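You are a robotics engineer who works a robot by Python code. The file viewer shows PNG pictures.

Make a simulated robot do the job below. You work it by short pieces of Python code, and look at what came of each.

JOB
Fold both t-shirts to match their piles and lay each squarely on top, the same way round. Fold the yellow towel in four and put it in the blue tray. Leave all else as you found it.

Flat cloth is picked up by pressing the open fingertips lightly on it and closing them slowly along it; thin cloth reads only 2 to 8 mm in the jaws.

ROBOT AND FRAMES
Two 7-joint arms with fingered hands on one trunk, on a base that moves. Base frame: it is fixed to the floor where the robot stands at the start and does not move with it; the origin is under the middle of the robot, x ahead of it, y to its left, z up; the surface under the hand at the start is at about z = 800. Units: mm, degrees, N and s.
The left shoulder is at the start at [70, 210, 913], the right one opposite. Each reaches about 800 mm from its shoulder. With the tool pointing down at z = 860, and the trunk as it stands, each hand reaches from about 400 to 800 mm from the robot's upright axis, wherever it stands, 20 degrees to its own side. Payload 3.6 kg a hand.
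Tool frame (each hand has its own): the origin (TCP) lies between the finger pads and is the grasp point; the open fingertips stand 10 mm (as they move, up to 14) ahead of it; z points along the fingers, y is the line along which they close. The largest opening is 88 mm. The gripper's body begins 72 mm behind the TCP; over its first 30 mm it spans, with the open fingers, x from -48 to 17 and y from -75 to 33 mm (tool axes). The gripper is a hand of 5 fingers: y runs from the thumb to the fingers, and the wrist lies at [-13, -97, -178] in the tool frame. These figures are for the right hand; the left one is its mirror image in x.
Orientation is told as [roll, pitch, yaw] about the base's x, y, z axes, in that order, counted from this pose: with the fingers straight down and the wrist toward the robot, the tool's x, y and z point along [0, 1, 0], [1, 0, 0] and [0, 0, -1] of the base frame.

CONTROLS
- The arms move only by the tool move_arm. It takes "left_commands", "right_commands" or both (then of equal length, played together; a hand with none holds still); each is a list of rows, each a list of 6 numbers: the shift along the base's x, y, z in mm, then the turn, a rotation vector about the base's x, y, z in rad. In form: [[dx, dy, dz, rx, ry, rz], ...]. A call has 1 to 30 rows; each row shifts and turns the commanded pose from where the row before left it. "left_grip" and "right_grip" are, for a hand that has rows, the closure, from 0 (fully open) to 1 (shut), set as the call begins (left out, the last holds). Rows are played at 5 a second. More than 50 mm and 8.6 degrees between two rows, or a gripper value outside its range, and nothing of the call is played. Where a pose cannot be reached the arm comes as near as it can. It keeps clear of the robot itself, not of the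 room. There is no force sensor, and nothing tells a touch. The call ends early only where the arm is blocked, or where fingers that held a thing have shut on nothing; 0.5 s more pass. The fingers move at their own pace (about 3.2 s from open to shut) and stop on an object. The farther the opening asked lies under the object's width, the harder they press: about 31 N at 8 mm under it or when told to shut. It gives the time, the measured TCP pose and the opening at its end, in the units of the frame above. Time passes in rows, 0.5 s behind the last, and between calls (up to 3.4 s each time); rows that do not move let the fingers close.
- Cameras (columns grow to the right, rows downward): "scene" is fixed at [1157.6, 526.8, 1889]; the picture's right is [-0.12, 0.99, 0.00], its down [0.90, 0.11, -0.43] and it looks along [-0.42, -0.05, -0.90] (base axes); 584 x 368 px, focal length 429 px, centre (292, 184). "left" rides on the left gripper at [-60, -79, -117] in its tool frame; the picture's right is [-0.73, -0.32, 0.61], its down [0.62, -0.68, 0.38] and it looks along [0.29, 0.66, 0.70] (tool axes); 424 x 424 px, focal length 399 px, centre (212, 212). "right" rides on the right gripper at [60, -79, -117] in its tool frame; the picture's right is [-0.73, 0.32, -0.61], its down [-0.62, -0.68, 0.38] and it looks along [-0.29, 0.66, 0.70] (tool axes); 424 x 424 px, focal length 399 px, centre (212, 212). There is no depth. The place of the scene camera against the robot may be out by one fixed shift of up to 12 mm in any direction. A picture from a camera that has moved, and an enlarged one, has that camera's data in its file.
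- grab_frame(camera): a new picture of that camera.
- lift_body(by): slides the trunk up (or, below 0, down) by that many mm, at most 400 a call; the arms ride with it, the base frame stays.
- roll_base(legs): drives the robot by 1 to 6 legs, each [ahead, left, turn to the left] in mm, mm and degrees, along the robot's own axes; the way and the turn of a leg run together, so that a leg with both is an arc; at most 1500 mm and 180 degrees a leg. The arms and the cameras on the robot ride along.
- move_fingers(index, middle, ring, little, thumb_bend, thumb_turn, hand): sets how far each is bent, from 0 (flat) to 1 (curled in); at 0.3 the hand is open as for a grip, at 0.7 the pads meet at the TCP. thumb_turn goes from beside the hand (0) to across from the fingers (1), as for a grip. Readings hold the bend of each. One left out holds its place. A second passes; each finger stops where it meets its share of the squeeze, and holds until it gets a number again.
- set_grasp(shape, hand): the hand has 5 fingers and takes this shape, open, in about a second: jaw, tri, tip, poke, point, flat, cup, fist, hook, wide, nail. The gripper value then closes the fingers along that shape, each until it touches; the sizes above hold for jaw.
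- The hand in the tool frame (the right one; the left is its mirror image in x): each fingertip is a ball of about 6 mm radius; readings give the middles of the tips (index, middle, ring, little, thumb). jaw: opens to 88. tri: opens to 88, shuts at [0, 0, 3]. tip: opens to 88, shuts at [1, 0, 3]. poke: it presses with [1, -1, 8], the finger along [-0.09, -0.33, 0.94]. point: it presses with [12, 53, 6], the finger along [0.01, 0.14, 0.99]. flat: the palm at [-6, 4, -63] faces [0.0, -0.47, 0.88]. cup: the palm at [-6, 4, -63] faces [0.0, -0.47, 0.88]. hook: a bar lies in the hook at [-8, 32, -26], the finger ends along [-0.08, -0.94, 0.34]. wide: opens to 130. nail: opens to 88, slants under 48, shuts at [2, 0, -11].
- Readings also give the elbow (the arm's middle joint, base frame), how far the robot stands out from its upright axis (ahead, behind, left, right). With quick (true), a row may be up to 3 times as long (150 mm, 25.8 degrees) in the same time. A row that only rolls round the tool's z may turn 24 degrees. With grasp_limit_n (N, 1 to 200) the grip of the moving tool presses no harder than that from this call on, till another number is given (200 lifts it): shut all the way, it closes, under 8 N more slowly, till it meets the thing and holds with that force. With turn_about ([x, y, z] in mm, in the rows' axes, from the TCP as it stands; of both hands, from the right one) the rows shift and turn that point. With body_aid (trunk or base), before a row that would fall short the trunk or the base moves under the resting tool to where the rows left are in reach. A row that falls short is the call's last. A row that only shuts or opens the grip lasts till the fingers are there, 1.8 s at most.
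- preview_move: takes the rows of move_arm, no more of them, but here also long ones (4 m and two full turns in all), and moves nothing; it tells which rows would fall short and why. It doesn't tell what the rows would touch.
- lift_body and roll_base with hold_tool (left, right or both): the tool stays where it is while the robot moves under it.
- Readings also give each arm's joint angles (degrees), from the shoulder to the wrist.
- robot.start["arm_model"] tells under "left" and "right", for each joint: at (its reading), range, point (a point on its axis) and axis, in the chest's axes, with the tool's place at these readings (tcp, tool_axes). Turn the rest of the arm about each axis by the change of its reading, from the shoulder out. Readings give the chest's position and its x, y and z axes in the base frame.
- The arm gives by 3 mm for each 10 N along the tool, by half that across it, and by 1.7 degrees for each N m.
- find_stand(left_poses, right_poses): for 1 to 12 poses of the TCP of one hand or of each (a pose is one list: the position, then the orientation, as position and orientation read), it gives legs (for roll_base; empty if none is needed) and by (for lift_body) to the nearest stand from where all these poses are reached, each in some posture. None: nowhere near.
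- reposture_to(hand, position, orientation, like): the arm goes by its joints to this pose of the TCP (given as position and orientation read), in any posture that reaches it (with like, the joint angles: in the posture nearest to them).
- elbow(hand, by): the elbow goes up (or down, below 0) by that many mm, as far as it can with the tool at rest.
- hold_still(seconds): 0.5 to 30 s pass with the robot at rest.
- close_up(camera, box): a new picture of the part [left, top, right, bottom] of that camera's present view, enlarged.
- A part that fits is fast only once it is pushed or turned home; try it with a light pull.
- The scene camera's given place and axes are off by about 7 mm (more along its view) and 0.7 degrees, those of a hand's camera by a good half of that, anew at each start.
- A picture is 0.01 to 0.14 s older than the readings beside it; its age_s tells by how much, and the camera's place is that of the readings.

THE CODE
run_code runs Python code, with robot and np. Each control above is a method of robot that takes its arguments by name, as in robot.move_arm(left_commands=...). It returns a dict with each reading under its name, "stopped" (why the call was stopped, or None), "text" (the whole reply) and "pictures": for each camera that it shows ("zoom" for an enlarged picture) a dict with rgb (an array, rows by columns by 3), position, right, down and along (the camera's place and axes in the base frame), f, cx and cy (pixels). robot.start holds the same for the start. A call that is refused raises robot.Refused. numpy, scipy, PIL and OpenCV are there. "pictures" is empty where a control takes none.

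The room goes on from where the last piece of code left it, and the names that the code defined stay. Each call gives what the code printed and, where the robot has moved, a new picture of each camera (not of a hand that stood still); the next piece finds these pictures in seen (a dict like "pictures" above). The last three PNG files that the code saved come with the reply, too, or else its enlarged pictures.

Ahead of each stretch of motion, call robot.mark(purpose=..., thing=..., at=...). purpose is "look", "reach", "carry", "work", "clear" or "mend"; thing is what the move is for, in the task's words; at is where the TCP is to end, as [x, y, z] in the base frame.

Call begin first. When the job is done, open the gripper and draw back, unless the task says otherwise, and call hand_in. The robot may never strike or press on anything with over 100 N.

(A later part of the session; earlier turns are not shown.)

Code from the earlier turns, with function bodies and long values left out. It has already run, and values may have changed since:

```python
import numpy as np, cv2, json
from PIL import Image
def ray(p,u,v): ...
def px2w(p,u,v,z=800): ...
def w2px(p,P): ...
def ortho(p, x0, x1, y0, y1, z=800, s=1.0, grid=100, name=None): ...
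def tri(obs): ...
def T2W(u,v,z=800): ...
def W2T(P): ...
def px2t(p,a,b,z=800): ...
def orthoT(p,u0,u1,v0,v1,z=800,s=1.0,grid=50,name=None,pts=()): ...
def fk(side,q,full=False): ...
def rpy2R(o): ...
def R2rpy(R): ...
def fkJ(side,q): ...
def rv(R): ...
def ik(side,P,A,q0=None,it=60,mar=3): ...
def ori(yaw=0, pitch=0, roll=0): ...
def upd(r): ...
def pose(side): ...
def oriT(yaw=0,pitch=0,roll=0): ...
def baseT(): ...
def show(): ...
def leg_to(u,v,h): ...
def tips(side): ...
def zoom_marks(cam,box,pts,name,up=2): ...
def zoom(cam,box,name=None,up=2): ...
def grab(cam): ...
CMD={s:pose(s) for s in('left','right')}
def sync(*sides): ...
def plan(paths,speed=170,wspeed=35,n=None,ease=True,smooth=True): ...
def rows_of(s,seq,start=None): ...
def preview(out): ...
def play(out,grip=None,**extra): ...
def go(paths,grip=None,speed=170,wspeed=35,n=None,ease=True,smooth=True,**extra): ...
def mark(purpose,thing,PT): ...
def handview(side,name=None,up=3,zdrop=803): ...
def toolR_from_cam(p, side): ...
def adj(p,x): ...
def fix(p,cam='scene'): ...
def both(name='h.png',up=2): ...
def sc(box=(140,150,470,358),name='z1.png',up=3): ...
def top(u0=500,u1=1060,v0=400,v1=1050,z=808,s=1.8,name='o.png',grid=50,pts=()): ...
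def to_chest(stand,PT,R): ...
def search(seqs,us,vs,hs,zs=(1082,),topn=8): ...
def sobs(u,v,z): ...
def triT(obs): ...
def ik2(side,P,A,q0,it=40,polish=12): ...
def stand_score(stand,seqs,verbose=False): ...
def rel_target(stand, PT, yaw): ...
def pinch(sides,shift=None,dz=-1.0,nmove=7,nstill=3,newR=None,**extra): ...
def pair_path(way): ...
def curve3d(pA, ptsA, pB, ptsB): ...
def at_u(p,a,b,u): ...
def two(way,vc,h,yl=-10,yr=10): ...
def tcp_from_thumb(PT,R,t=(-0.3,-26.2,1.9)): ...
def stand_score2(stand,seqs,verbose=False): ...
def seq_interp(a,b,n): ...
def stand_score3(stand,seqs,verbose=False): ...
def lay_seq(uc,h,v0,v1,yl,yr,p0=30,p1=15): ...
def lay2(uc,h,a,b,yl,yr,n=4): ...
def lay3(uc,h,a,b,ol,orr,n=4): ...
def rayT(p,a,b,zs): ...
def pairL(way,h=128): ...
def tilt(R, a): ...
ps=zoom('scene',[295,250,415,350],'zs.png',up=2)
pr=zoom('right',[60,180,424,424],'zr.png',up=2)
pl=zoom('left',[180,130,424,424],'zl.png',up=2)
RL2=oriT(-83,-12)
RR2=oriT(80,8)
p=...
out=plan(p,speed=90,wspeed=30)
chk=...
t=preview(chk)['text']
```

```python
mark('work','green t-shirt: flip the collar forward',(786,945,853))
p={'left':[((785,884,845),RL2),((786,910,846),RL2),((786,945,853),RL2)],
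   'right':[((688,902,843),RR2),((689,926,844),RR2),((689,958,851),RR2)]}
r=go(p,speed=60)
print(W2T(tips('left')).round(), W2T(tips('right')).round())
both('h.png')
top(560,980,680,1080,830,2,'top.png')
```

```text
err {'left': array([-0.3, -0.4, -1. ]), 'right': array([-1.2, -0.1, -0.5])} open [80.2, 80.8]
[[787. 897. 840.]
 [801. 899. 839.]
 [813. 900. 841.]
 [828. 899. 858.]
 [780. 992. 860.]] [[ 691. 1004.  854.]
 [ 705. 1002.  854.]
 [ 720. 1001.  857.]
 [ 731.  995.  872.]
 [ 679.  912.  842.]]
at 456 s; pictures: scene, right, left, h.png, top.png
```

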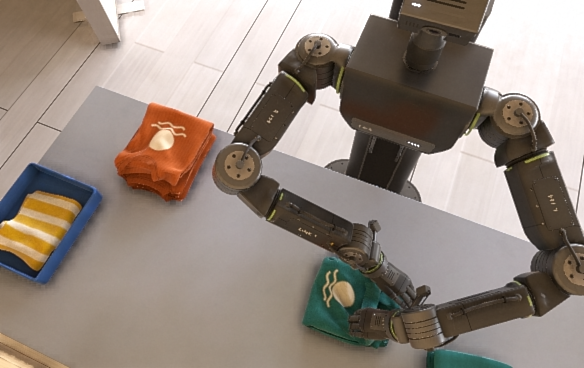

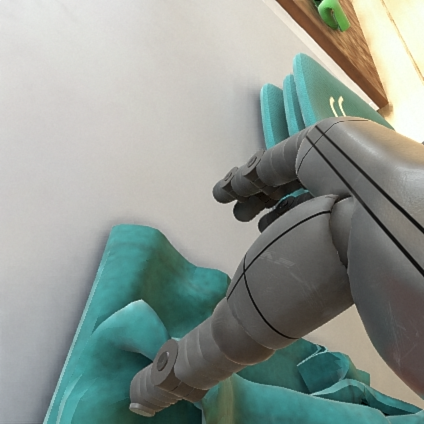

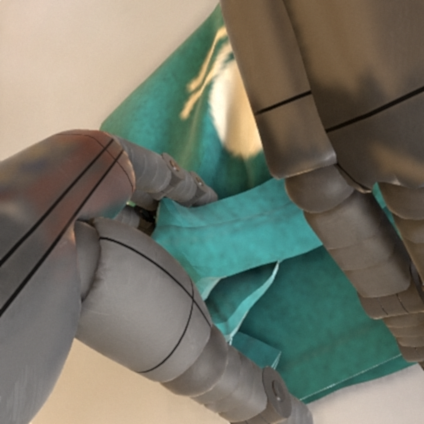

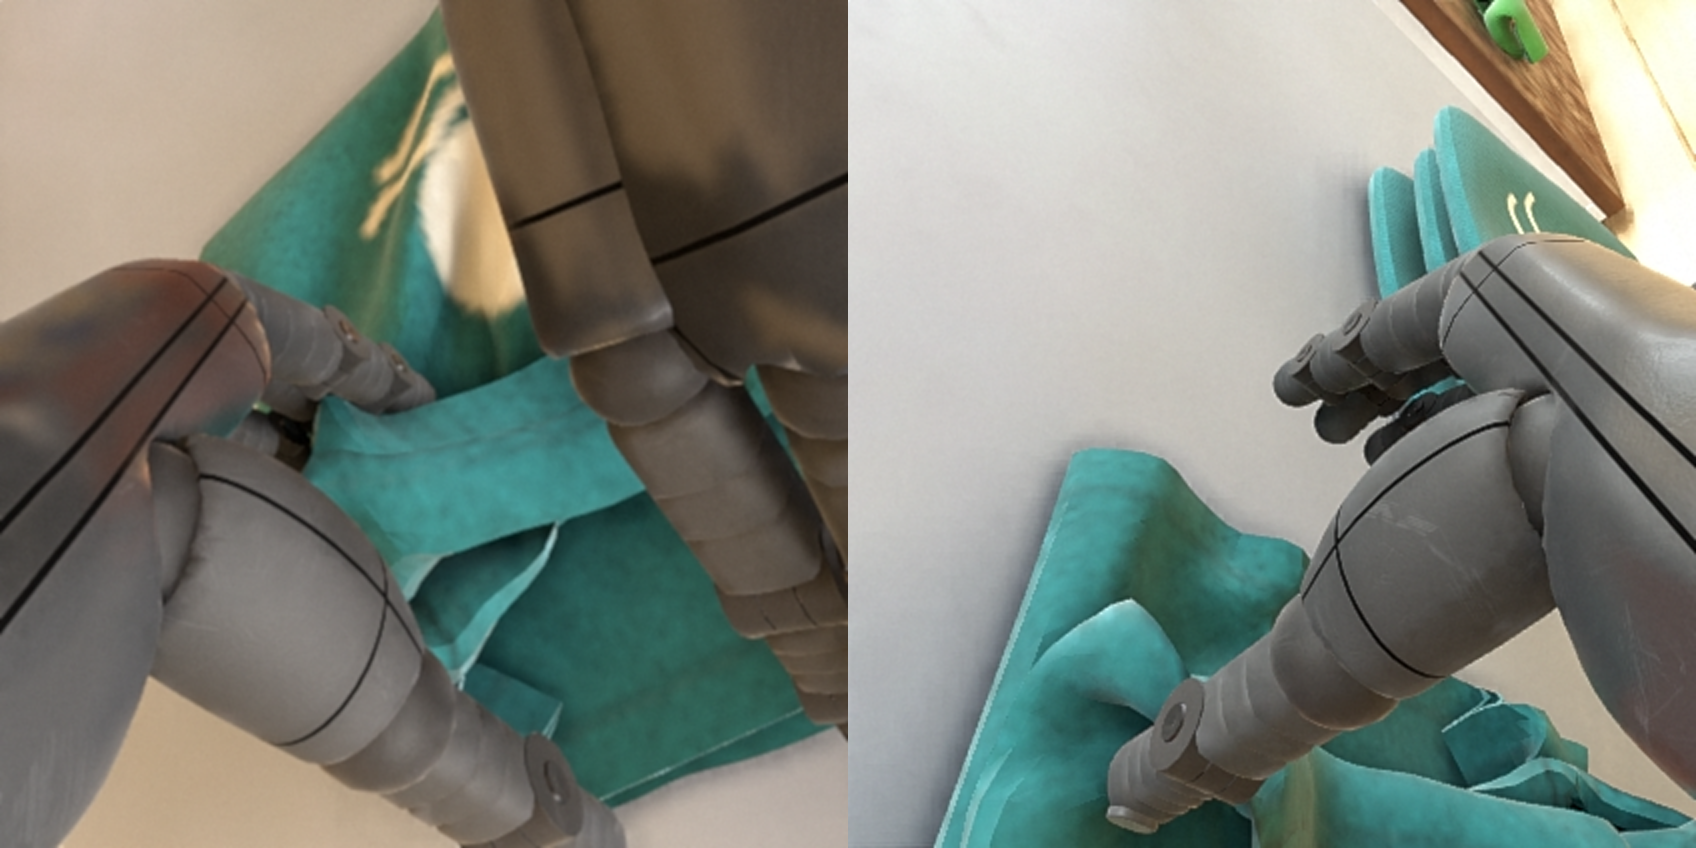

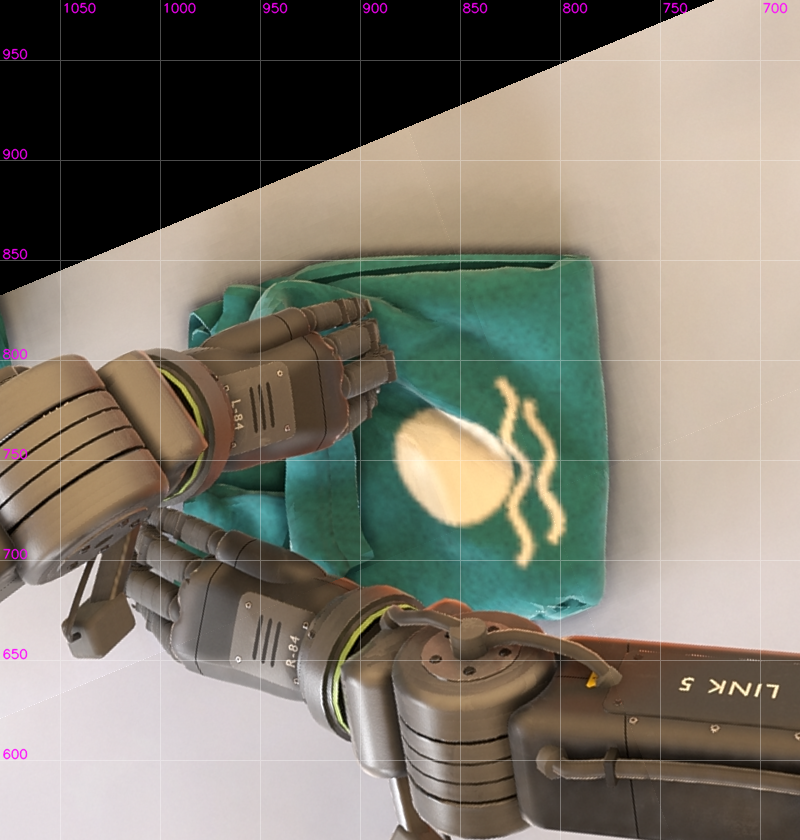

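```python
mark('work','green t-shirt: flip the collar forward',(781,995,850))
p={'left':[((783,970,856),oriT(-82,-12)),((781,997,849),oriT(-80,-12))],
   'right':[((691,975,850),RR2),((692,997,846),oriT(78,6))]}
out=plan(p,n=7)
if 'every row is in reach' in preview(out)['text']:
    r=play(out,grip={'left':0.35,'right':0.35})
print(W2T(tips('left')).round(), W2T(tips('right')).round())
both('h.png')
top(560,980,680,1080,830,2,'top.png')
```

```text
every row is in reach
left fingertips at the last pose, as now bent (base frame): [[1009.0, 705.0, 836.0], [1023.0, 704.0, 835.0], [1037.0, 702.0, 838.0], [1050.0, 698.0, 854.0], [1024.0, 800.0, 856.0]]
right fingertips at the last pose, as now bent (base frame): [[949.0, 820.0, 848.0], [961.0, 814.0, 848.0], [975.0, 808.0, 851.0], [984.0, 800.0, 866.0], [910.0, 734.0, 839.0]]
err {'left': array([-0.3, -0.6, -0.9]), 'right': array([-1.4,  0. , -0.2])} open [57.8, 56.4]
[[ 782.  964.  839.]
 [ 795.  965.  838.]
 [ 810.  967.  841.]
 [ 821.  966.  851.]
 [ 774. 1031.  852.]] [[ 693. 1032.  846.]
 [ 707. 1029.  846.]
 [ 721. 1025.  850.]
 [ 733. 1024.  861.]
 [ 683.  964.  839.]]
at 458 s; pictures: scene, right, left, h.png, top.png
```

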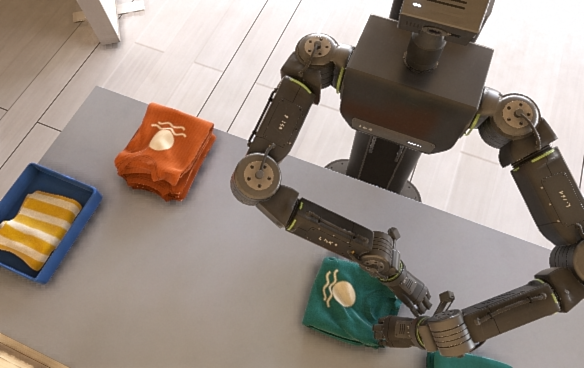

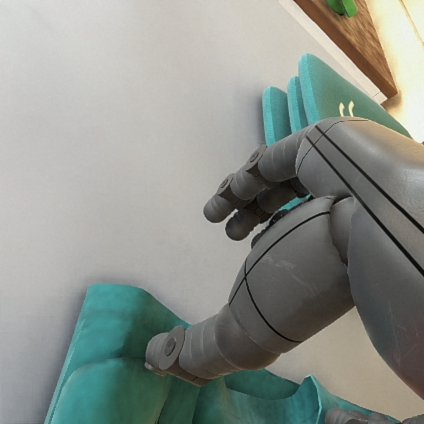

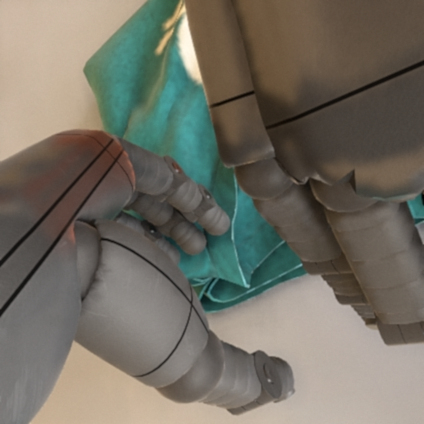

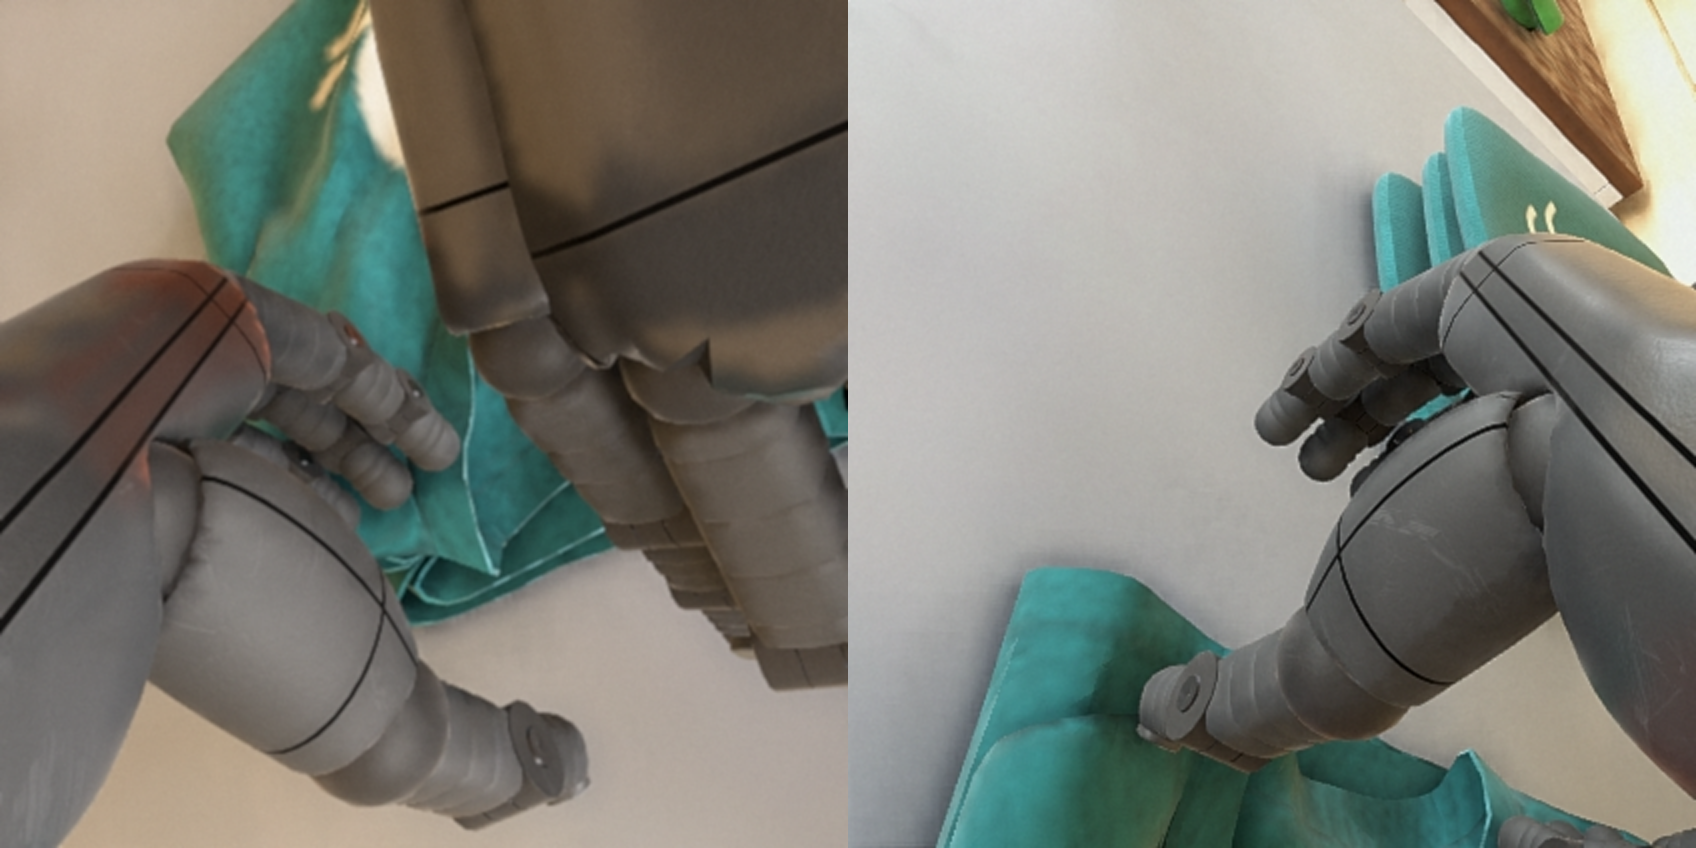

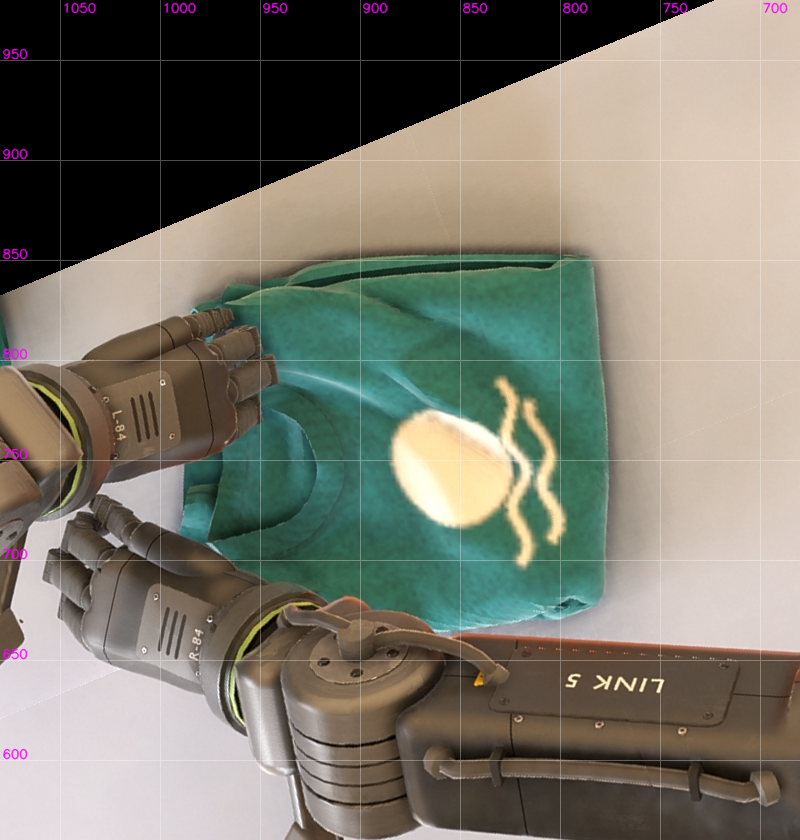

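```python
RLp=oriT(73,1.5); RRp=oriT(110,1.5)
seqP={'left':[((694,962,900),RLp),((694,962,810),RLp),((694,900,1000),RLp),((694,880,1070),RLp)],
      'right':[((816,960,900),RRp),((816,960,810),RRp),((816,900,1000),RRp),((816,880,1070),RRp)]}
res=search(seqP,(300,320),(580,620,660,700,740,780),(30,36,42,48,54),zs=(1137,),topn=14)
print(stand_score((320,620,42,1137),seqP,True))
```

```text
[   9.  320.  620.   36. 1137.]
[   8.9  300.   620.    36.  1137. ]
[   8.4  300.   580.    42.  1137. ]
[   8.2  320.   580.    42.  1137. ]
[   8.2  300.   580.    36.  1137. ]
[   8.  320.  580.   36. 1137.]
[   7.5  320.   580.    30.  1137. ]
[   6.5  320.   620.    42.  1137. ]
[   6.2  320.   620.    30.  1137. ]
[   6.2  320.   580.    48.  1137. ]
[   6.2  320.   660.    30.  1137. ]
[   6.1  320.   660.    36.  1137. ]
[   6.1  300.   660.    30.  1137. ]
[   6.1  300.   620.    30.  1137. ]
left (694, 962, 900) [ 117.   -2. -131.  101.   79.  -69.  133.] 12
left (694, 962, 810) [ 101.   -2. -132.   95.   66.  -72.  137.] 9
left (694, 900, 1000) [ 134.   -7. -125.  102.   98.  -71.  127.] 8
left (694, 880, 1070) [ 146.   -8. -123.   98.  112.  -72.  118.] 7
right (816, 960, 900) [ 88.  34. -98.  77. 111. -47. -34.] 34
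right (816, 960, 810) [ 76.  31. -95.  71. 107. -42. -40.] 39
right (816, 900, 1000) [ 104.   45. -104.   91.  118.  -52.  -30.] 29
right (816, 880, 1070) [ 114.   47. -105.   92.  124.  -58.  -30.] 23
6.53615494016784
at 458 s; pictures: none, as the robot has not moved
```

```python
stand=(315,630,38)
tl=rel_target(stand,(694,968,915),73); tr=rel_target(stand,(816,966,915),110)
print(tl,tr)
p={'left':[((790,1005,900),oriT(-72,-6)),((795,990,925),oriT(-30,1.5)),((785,935,925),oriT(10,1.5)),(tl[0],oriT(tl[1],1.5))],
   'right':[((690,985,897),oriT(76,3)),((715,860,925),oriT(72,1.5)),((820,775,925),oriT(70,1.5)),(tr[0],oriT(tr[1],1.5))]}
out=plan(p,speed=200,wspeed=40)
print(len(out['left']))
t=preview(out)['text']
for a,b in zip(out['left'],out['right']): print(W2T(a[0]).round(),W2T(b[0]).round())
```

```text
((np.float64(788.8824165764408), np.float64(860.537862450898), 915), np.float64(34.900000000000006)) ((np.float64(883.6544175054426), np.float64(783.6856156398039), 915), np.float64(71.9))
17
every row is in reach
left fingertips at the last pose, as now bent (base frame): [[1024.0, 625.0, 913.0], [1020.0, 638.0, 913.0], [1014.0, 651.0, 915.0], [1011.0, 663.0, 925.0], [957.0, 607.0, 910.0]]
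right fingertips at the last pose, as now bent (base frame): [[1074.0, 551.0, 913.0], [1086.0, 544.0, 913.0], [1098.0, 535.0, 916.0], [1110.0, 530.0, 927.0], [1040.0, 491.0, 911.0]]
[ 784. 1000.  865.] [691. 995. 862.]
[ 789. 1004.  893.] [690. 989. 890.]
[ 791. 1005.  906.] [690. 975. 904.]
[ 793. 1003.  913.] [693. 954. 912.]
[ 794. 1001.  919.] [697. 929. 918.]
[795. 997. 923.] [703. 902. 922.]
[795. 993. 925.] [709. 876. 924.]
[795. 989. 925.] [717. 855. 925.]
[793. 982. 925.] [732. 833. 925.]
[791. 973. 925.] [752. 811. 925.]
[788. 961. 925.] [777. 792. 925.]
[786. 947. 925.] [801. 779. 925.]
[785. 932. 925.] [823. 775. 925.]
[786. 913. 923.] [844. 775. 923.]
[787. 888. 919.] [864. 778. 919.]
[788. 870. 916.] [877. 781. 916.]
[789. 861. 915.] [884. 784. 915.]
at 458 s; pictures: scene
```

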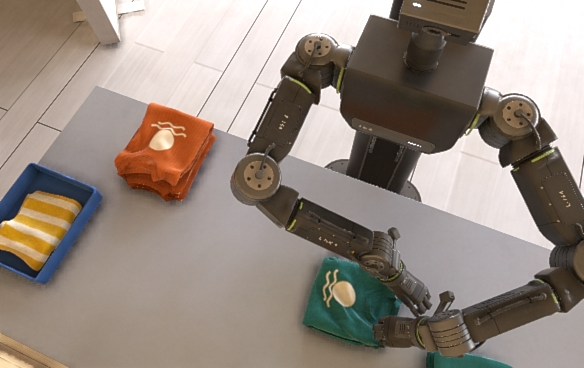

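```python
mark('reach','green t-shirt: open end of the packet',(694,968,915))
r=play(out,grip={'left':0.4,'right':0.4})
show()
top(600,960,700,1100,820,2.4,'top.png')
both('h.png')
```

```text
err {'left': array([-0.1, -0.3, -0.6]), 'right': array([-1. ,  0.4, -0.1])} open [53.6, 53.2]
left T [788.8 860.3 914.4] rpyT [ 0.1 -1.6 34.9] open 53.6 q [112, 8, -123, 104, 74, -81, 132]
right T [882.7 784.1 914.9] rpyT [ 0.3 -1.5 72.1] open 53.2 q [90, 28, -98, 73, 114, -49, -37]
base [282.1 828.4  -0.1] chest z 1136.8 t 462.9
at 463 s; pictures: scene, right, left, top.png, h.png
```

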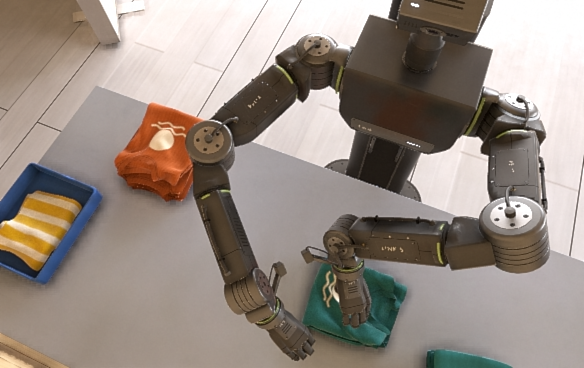

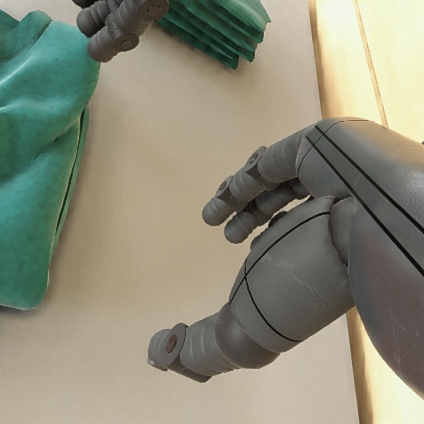

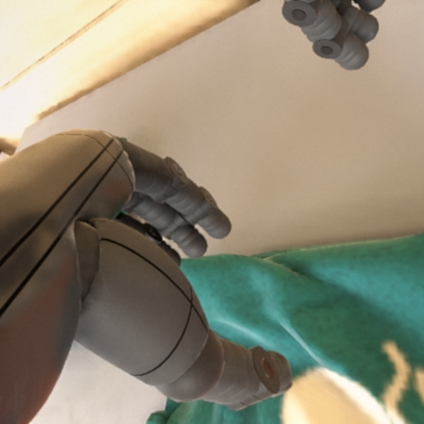

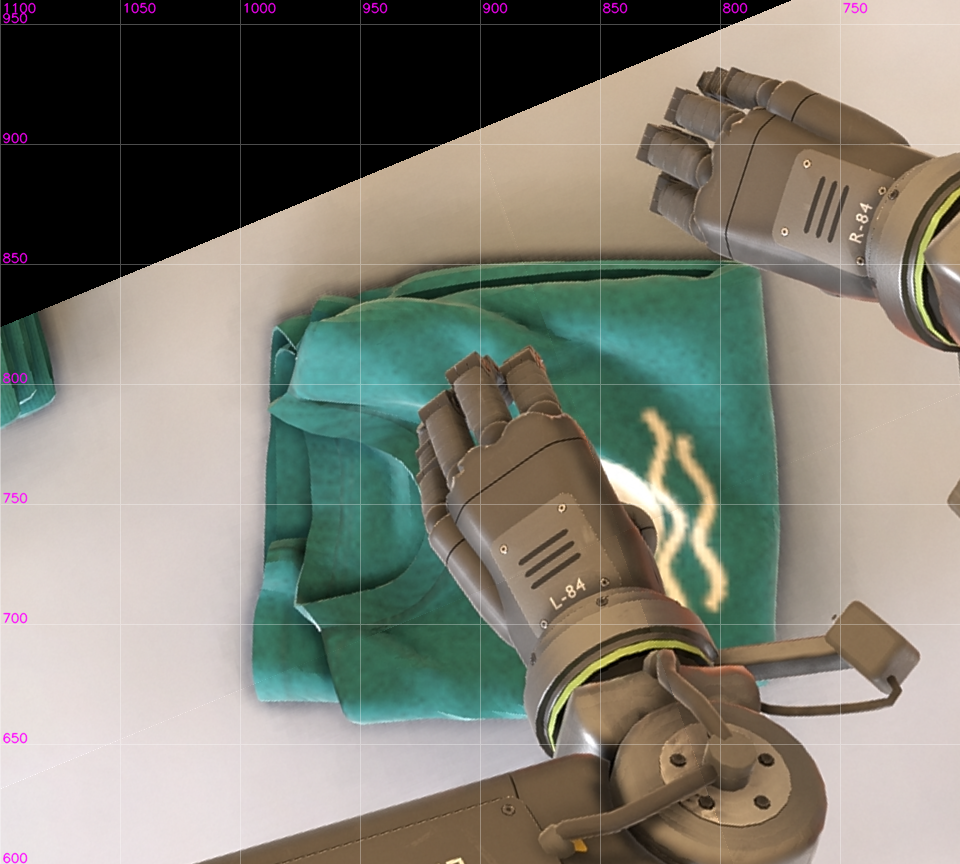

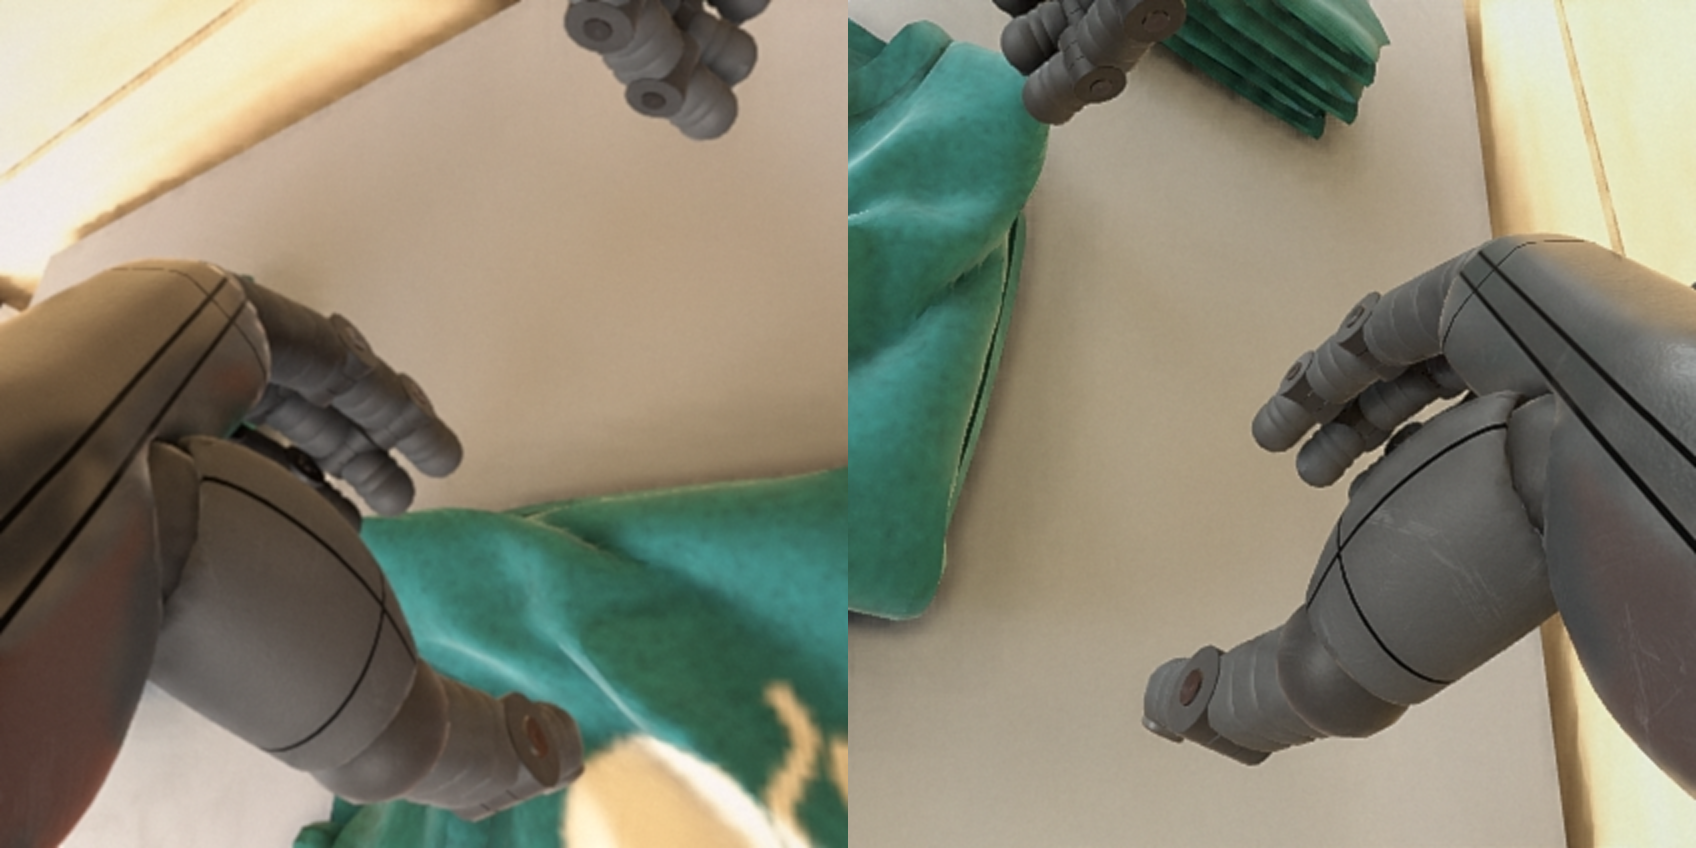

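```python
mark('reach','green t-shirt: open end of the packet',(694,968,915))
lg=leg_to(*stand); print(lg)
r=upd(robot.roll_base(legs=[lg])); sync()
print(r.get('stopped')); show()
a=handview('left',up=2)[1]; b=handview('right',up=2)[1]
Image.fromarray(np.hstack([a,b])).save('h.png')
```

```text
[-33.91410635657791, -202.05104879998763, 38.1]
None
left T [695.2 966.8 914.2] rpyT [ 0.  -1.6 73.5] open 53.6 q [112, 8, -123, 104, 74, -81, 132]
right T [816.6 965.2 914.7] rpyT [ -0.1  -1.6 110.6] open 53.2 q [90, 28, -98, 74, 114, -49, -37]
base [318.4 628.9  38.4] chest z 1136.8 t 465.2
at 465 s; pictures: scene, right, left, h.png
```

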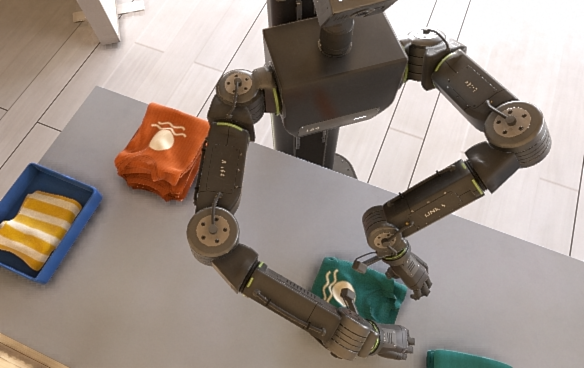

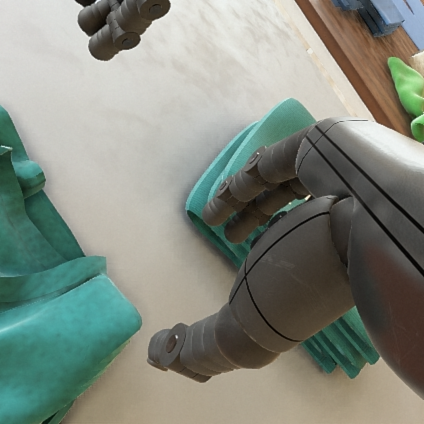

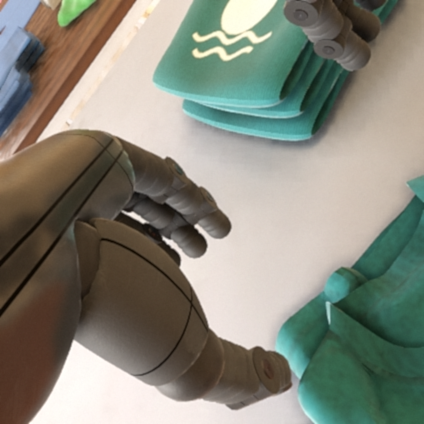

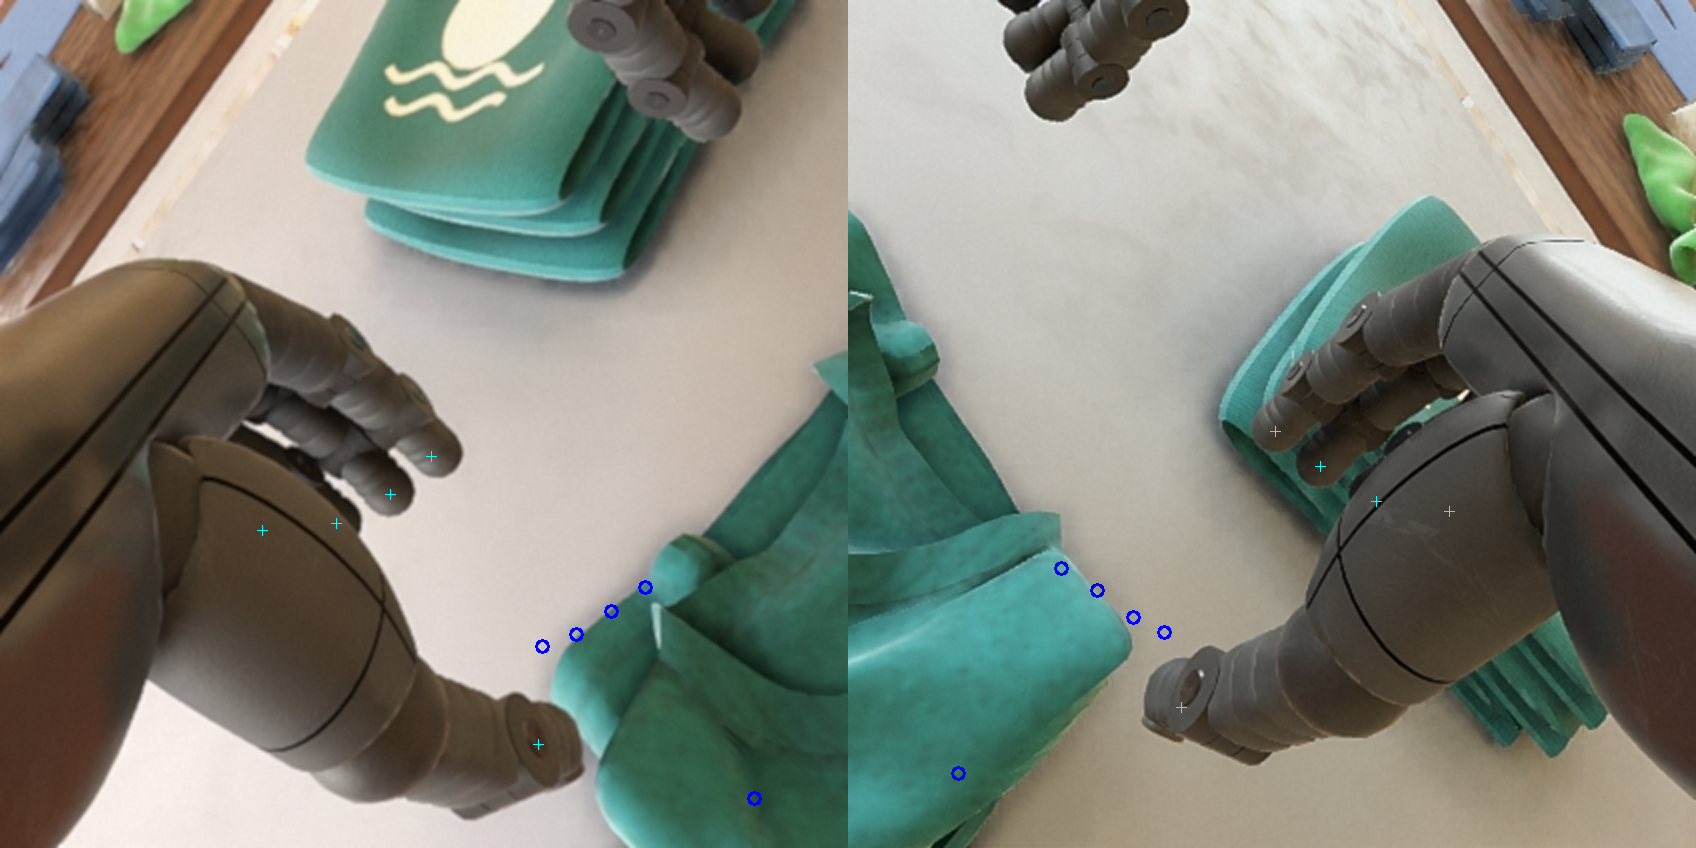

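```python
PL1=grab('left'); PR1=grab('right'); PS1=zoom('scene',[400,318,540,368],'zs.png',up=2)
print('pile top corner +v',triT([(PL1,306/2,158/2),(PR1,(1432-848)/2,195/2)]))
print('pile bottom corner -v',triT([(PL1,624/2,272/2),(PR1,(1222-848)/2,420/2)]))
print('far collar tip',triT([(PL1,814/2,366/2),(PR1,(1061-848)/2,514/2)]))
print('near collar tip',triT([(PL1,655/2,603/2),(PR1,(870-848)/2,296/2)]))
for z in (800,820,840,850,857):
    print(z,'far sh',np.round(px2t(PR1,(1131-848)/2,640/2,z)),'top -v corner',np.round(px2t(PL1,560/2,200/2,z)),'print',np.round(px2t(PL1,484/2,15/2,z)))
orthoT([PL1],700,1000,1020,1320,z=852,s=3,grid=50,name='ol.png')
```

```text
pile top corner +v (array([ 760.9, 1230. ,  865.4]), array([0.8, 0.8]))
pile bottom corner -v (array([ 791.3, 1074.6,  815.9]), array([1.1, 1.1]))
far collar tip (array([787. , 987.2, 828. ]), array([1.7, 1.7]))
near collar tip (array([709.4, 976.7, 832.1]), array([1.2, 1.2]))
800 far sh [ 833. 1000.  800.] top -v corner [ 812. 1144.  800.] print [ 894. 1295.  800.]
820 far sh [830. 989. 820.] top -v corner [ 805. 1121.  820.] print [ 880. 1259.  820.]
840 far sh [826. 977. 840.] top -v corner [ 798. 1098.  840.] print [ 866. 1223.  840.]
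850 far sh [824. 971. 850.] top -v corner [ 794. 1086.  850.] print [ 858. 1205.  850.]
857 far sh [823. 967. 857.] top -v corner [ 792. 1078.  857.] print [ 854. 1192.  857.]
at 465 s; pictures: zs.png, ol.png
```

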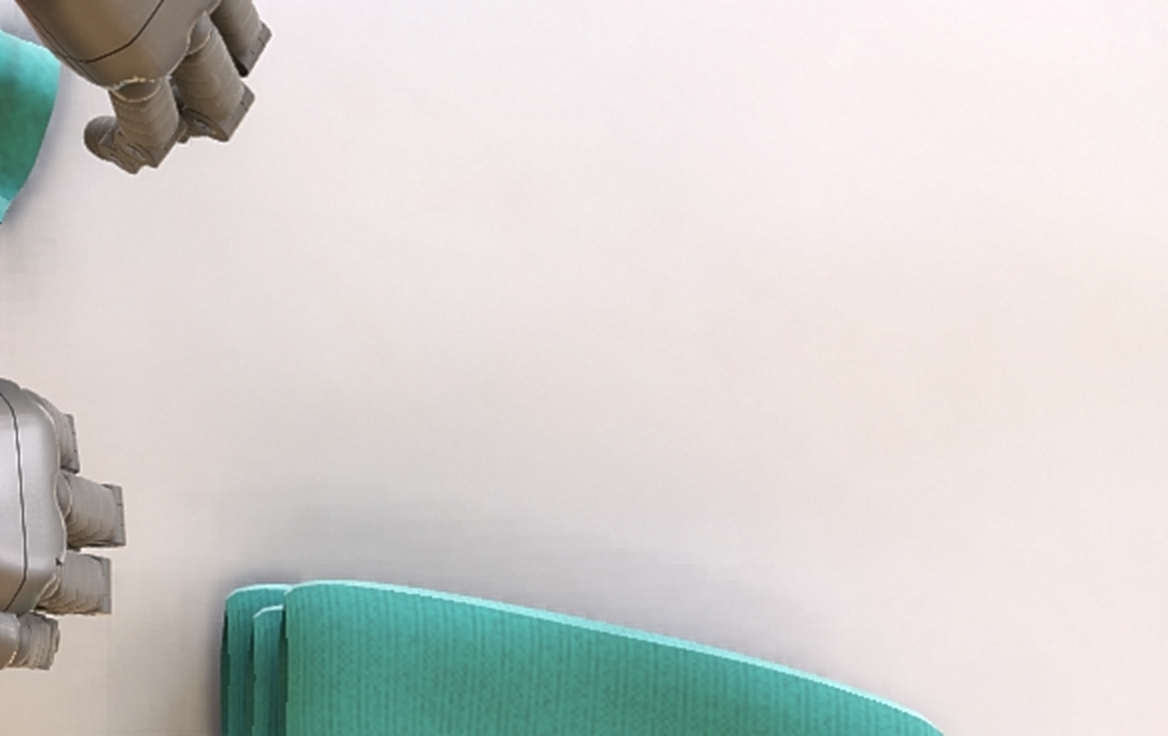

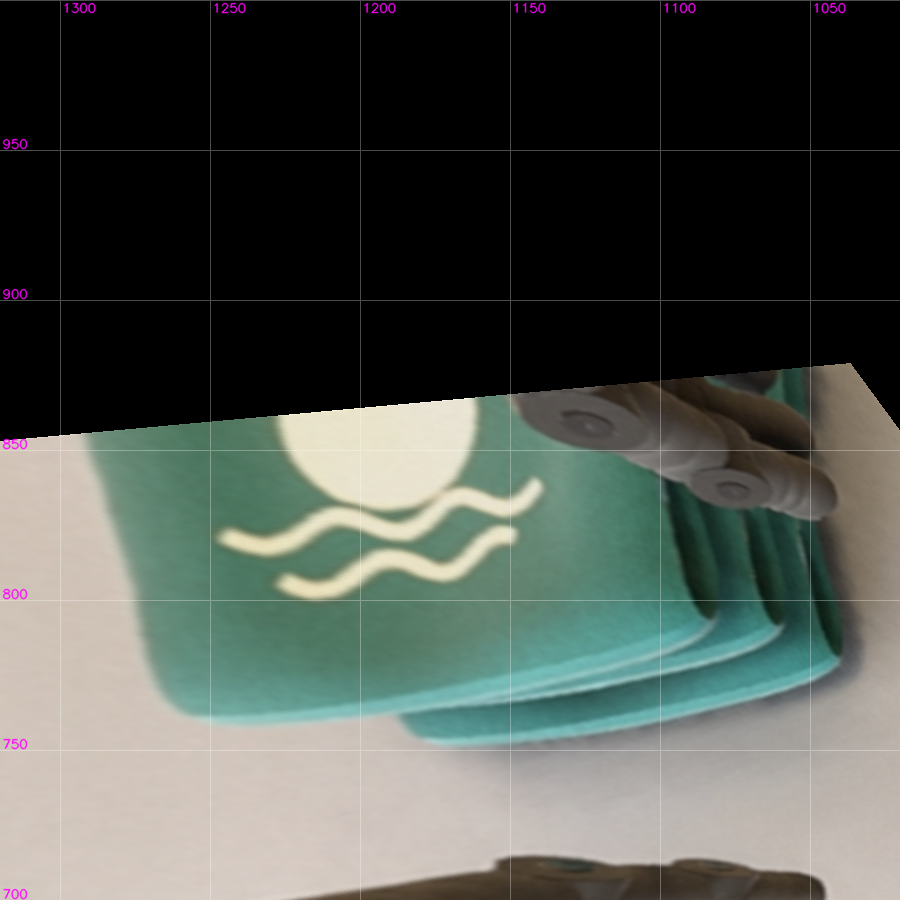

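```python
RLp=oriT(73,-1); RRp=oriT(109,-1)
mark('reach','green t-shirt: open end of the packet',(692,961,810))
out=plan({'left':[((692,961,850),RLp),((692,961,810),RLp)],'right':[((811,958,850),RRp),((811,958,810),RRp)]},speed=90)
if 'every row is in reach' in preview(out)['text']:
    r=play(out)
show()
print(W2T(tips('left')).round(1), W2T(tips('right')).round(1))
a=handview('left',up=2)[1]; b=handview('right',up=2)[1]
Image.fromarray(np.hstack([a,b])).save('h.png')
```

```text
every row is in reach
left fingertips at the last pose, as now bent (base frame): [[945.0, 764.0, 807.0], [933.0, 772.0, 807.0], [921.0, 779.0, 810.0], [913.0, 790.0, 820.0], [906.0, 712.0, 808.0]]
right fingertips at the last pose, as now bent (base frame): [[1030.0, 737.0, 807.0], [1044.0, 739.0, 807.0], [1059.0, 740.0, 810.0], [1071.0, 743.0, 820.0], [1039.0, 673.0, 808.0]]
err {'left': array([-0. , -1.3,  4.4]), 'right': array([-0.4, -0.6,  5.5])} open [52.8, 52.6]
left T [692.  959.7 814.4] rpyT [ 0.1  1.3 72.8] open 52.8 q [102, 4, -131, 98, 67, -73, 137]
right T [810.6 957.4 815.5] rpyT [ -0.2   1.3 108.9] open 52.6 q [81, 25, -102, 69, 110, -41, -38]
base [318.3 628.9  38.4] chest z 1136.3 t 467.2
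[[ 705.4  988.4  811.3]
 [ 692.4  992.5  810.1]
 [ 679.5  997.3  813.7]
 [ 668.7 1004.6  823.9]
 [ 682.   928.3  812.6]] [[ 795.9  985.9  811.2]
 [ 808.5  991.3  811.1]
 [ 822.8  995.9  814.6]
 [ 833.7 1002.3  825.5]
 [ 821.5  925.5  814.4]]
at 468 s; pictures: scene, right, left, h.png
```

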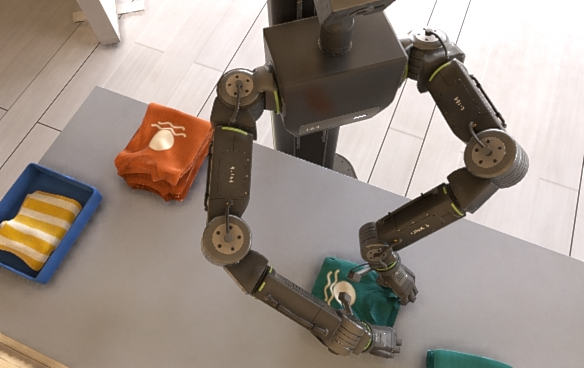

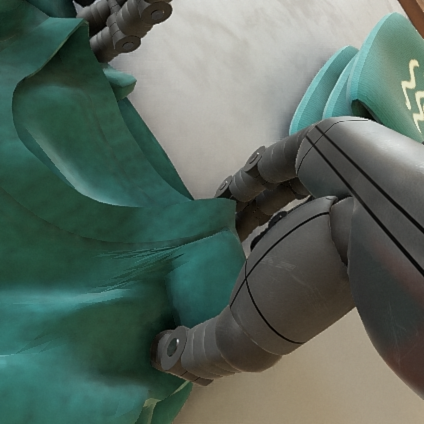

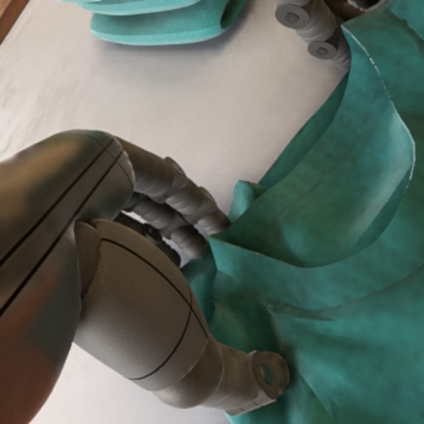

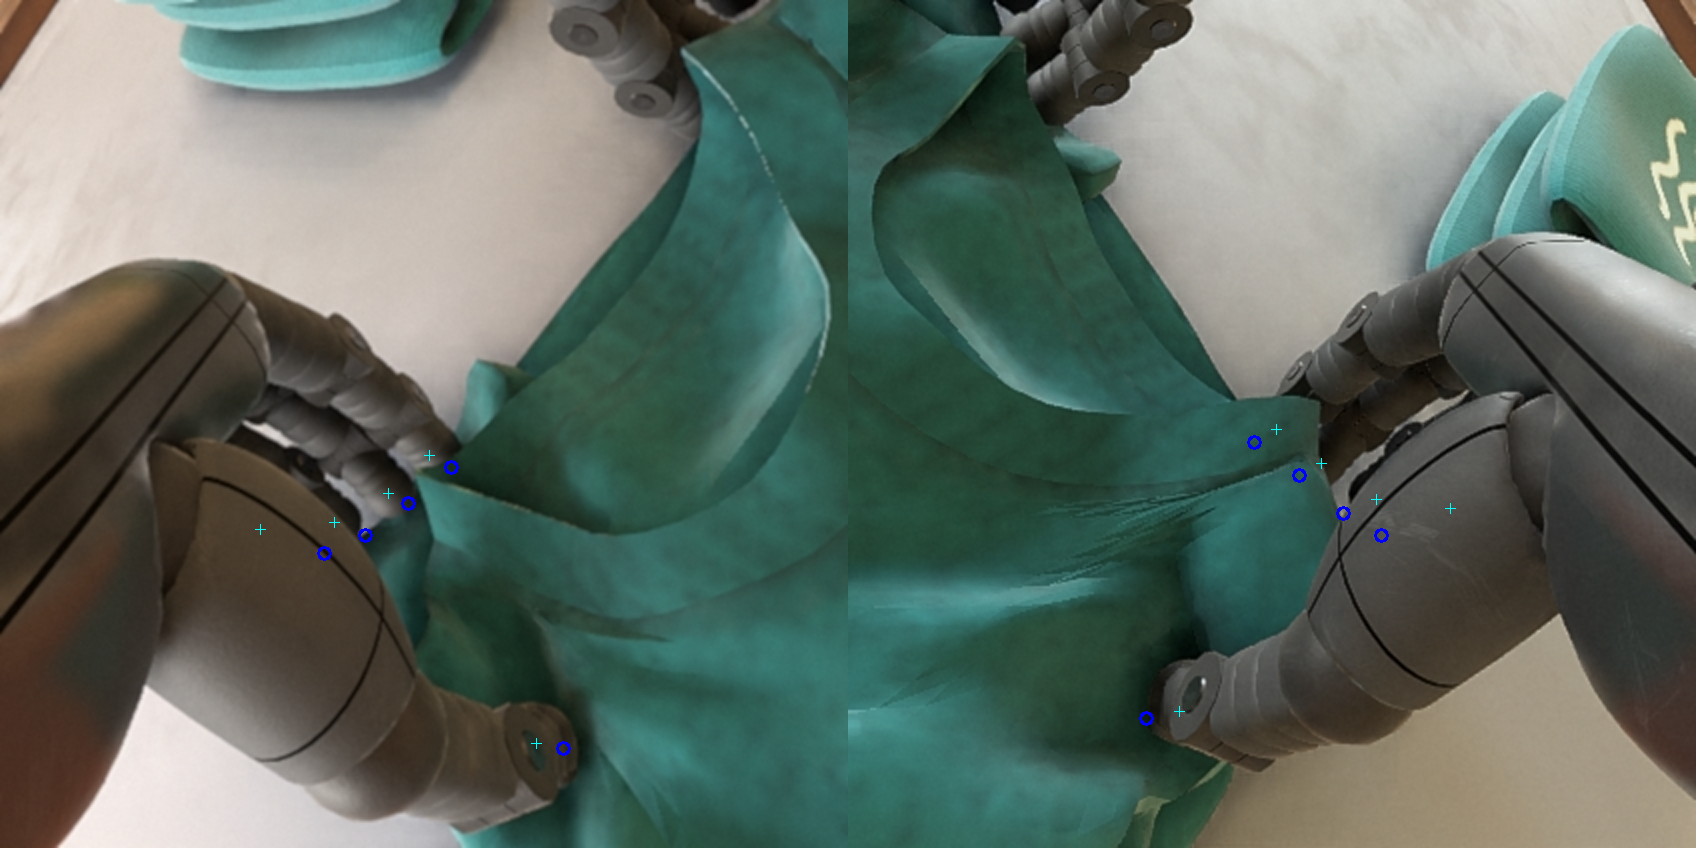

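```python
mark('work','green t-shirt: pinch the packet',(688,948,809))
r=pinch(['left','right'],{'left':-13,'right':-13},dz=-0.5,nmove=9,nstill=3,grasp_limit_n=28)
print(W2T(CMD['left'][0]),W2T(CMD['right'][0]))
mark('carry','green t-shirt: to its pile',(688,930,870))
out=plan({'left':[((688,944,835),RLp),((688,930,870),RLp)],'right':[((815,942,835),RRp),((815,928,870),RRp)]},speed=80)
if 'every row is in reach' in preview(out)['text']:
    r=play(out)
both('h.png')
ps=zoom('scene',[295,240,435,368],'zs.png',up=2)
```

```text
err {'left': array([ 0.2, -1. ,  5.3]), 'right': array([-0.5, -1.1,  6.5])} open [0.0, 0.0]
[688.19916784 948.56803817 809.5       ] [815.23238601 945.70825852 809.5       ]
every row is in reach
left fingertips at the last pose, as now bent (base frame): [[915.0, 709.0, 867.0], [903.0, 718.0, 867.0], [891.0, 723.0, 871.0], [881.0, 731.0, 880.0], [904.0, 700.0, 869.0]]
right fingertips at the last pose, as now bent (base frame): [[1027.0, 675.0, 868.0], [1043.0, 679.0, 865.0], [1056.0, 677.0, 870.0], [1069.0, 679.0, 880.0], [1035.0, 660.0, 868.0]]
err {'left': array([ 0.1, -0.6,  0.8]), 'right': array([ 0.3, -0.4,  0.3])} open [0.0, 0.0]
at 473 s; pictures: scene, right, left, h.png, zs.png
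```

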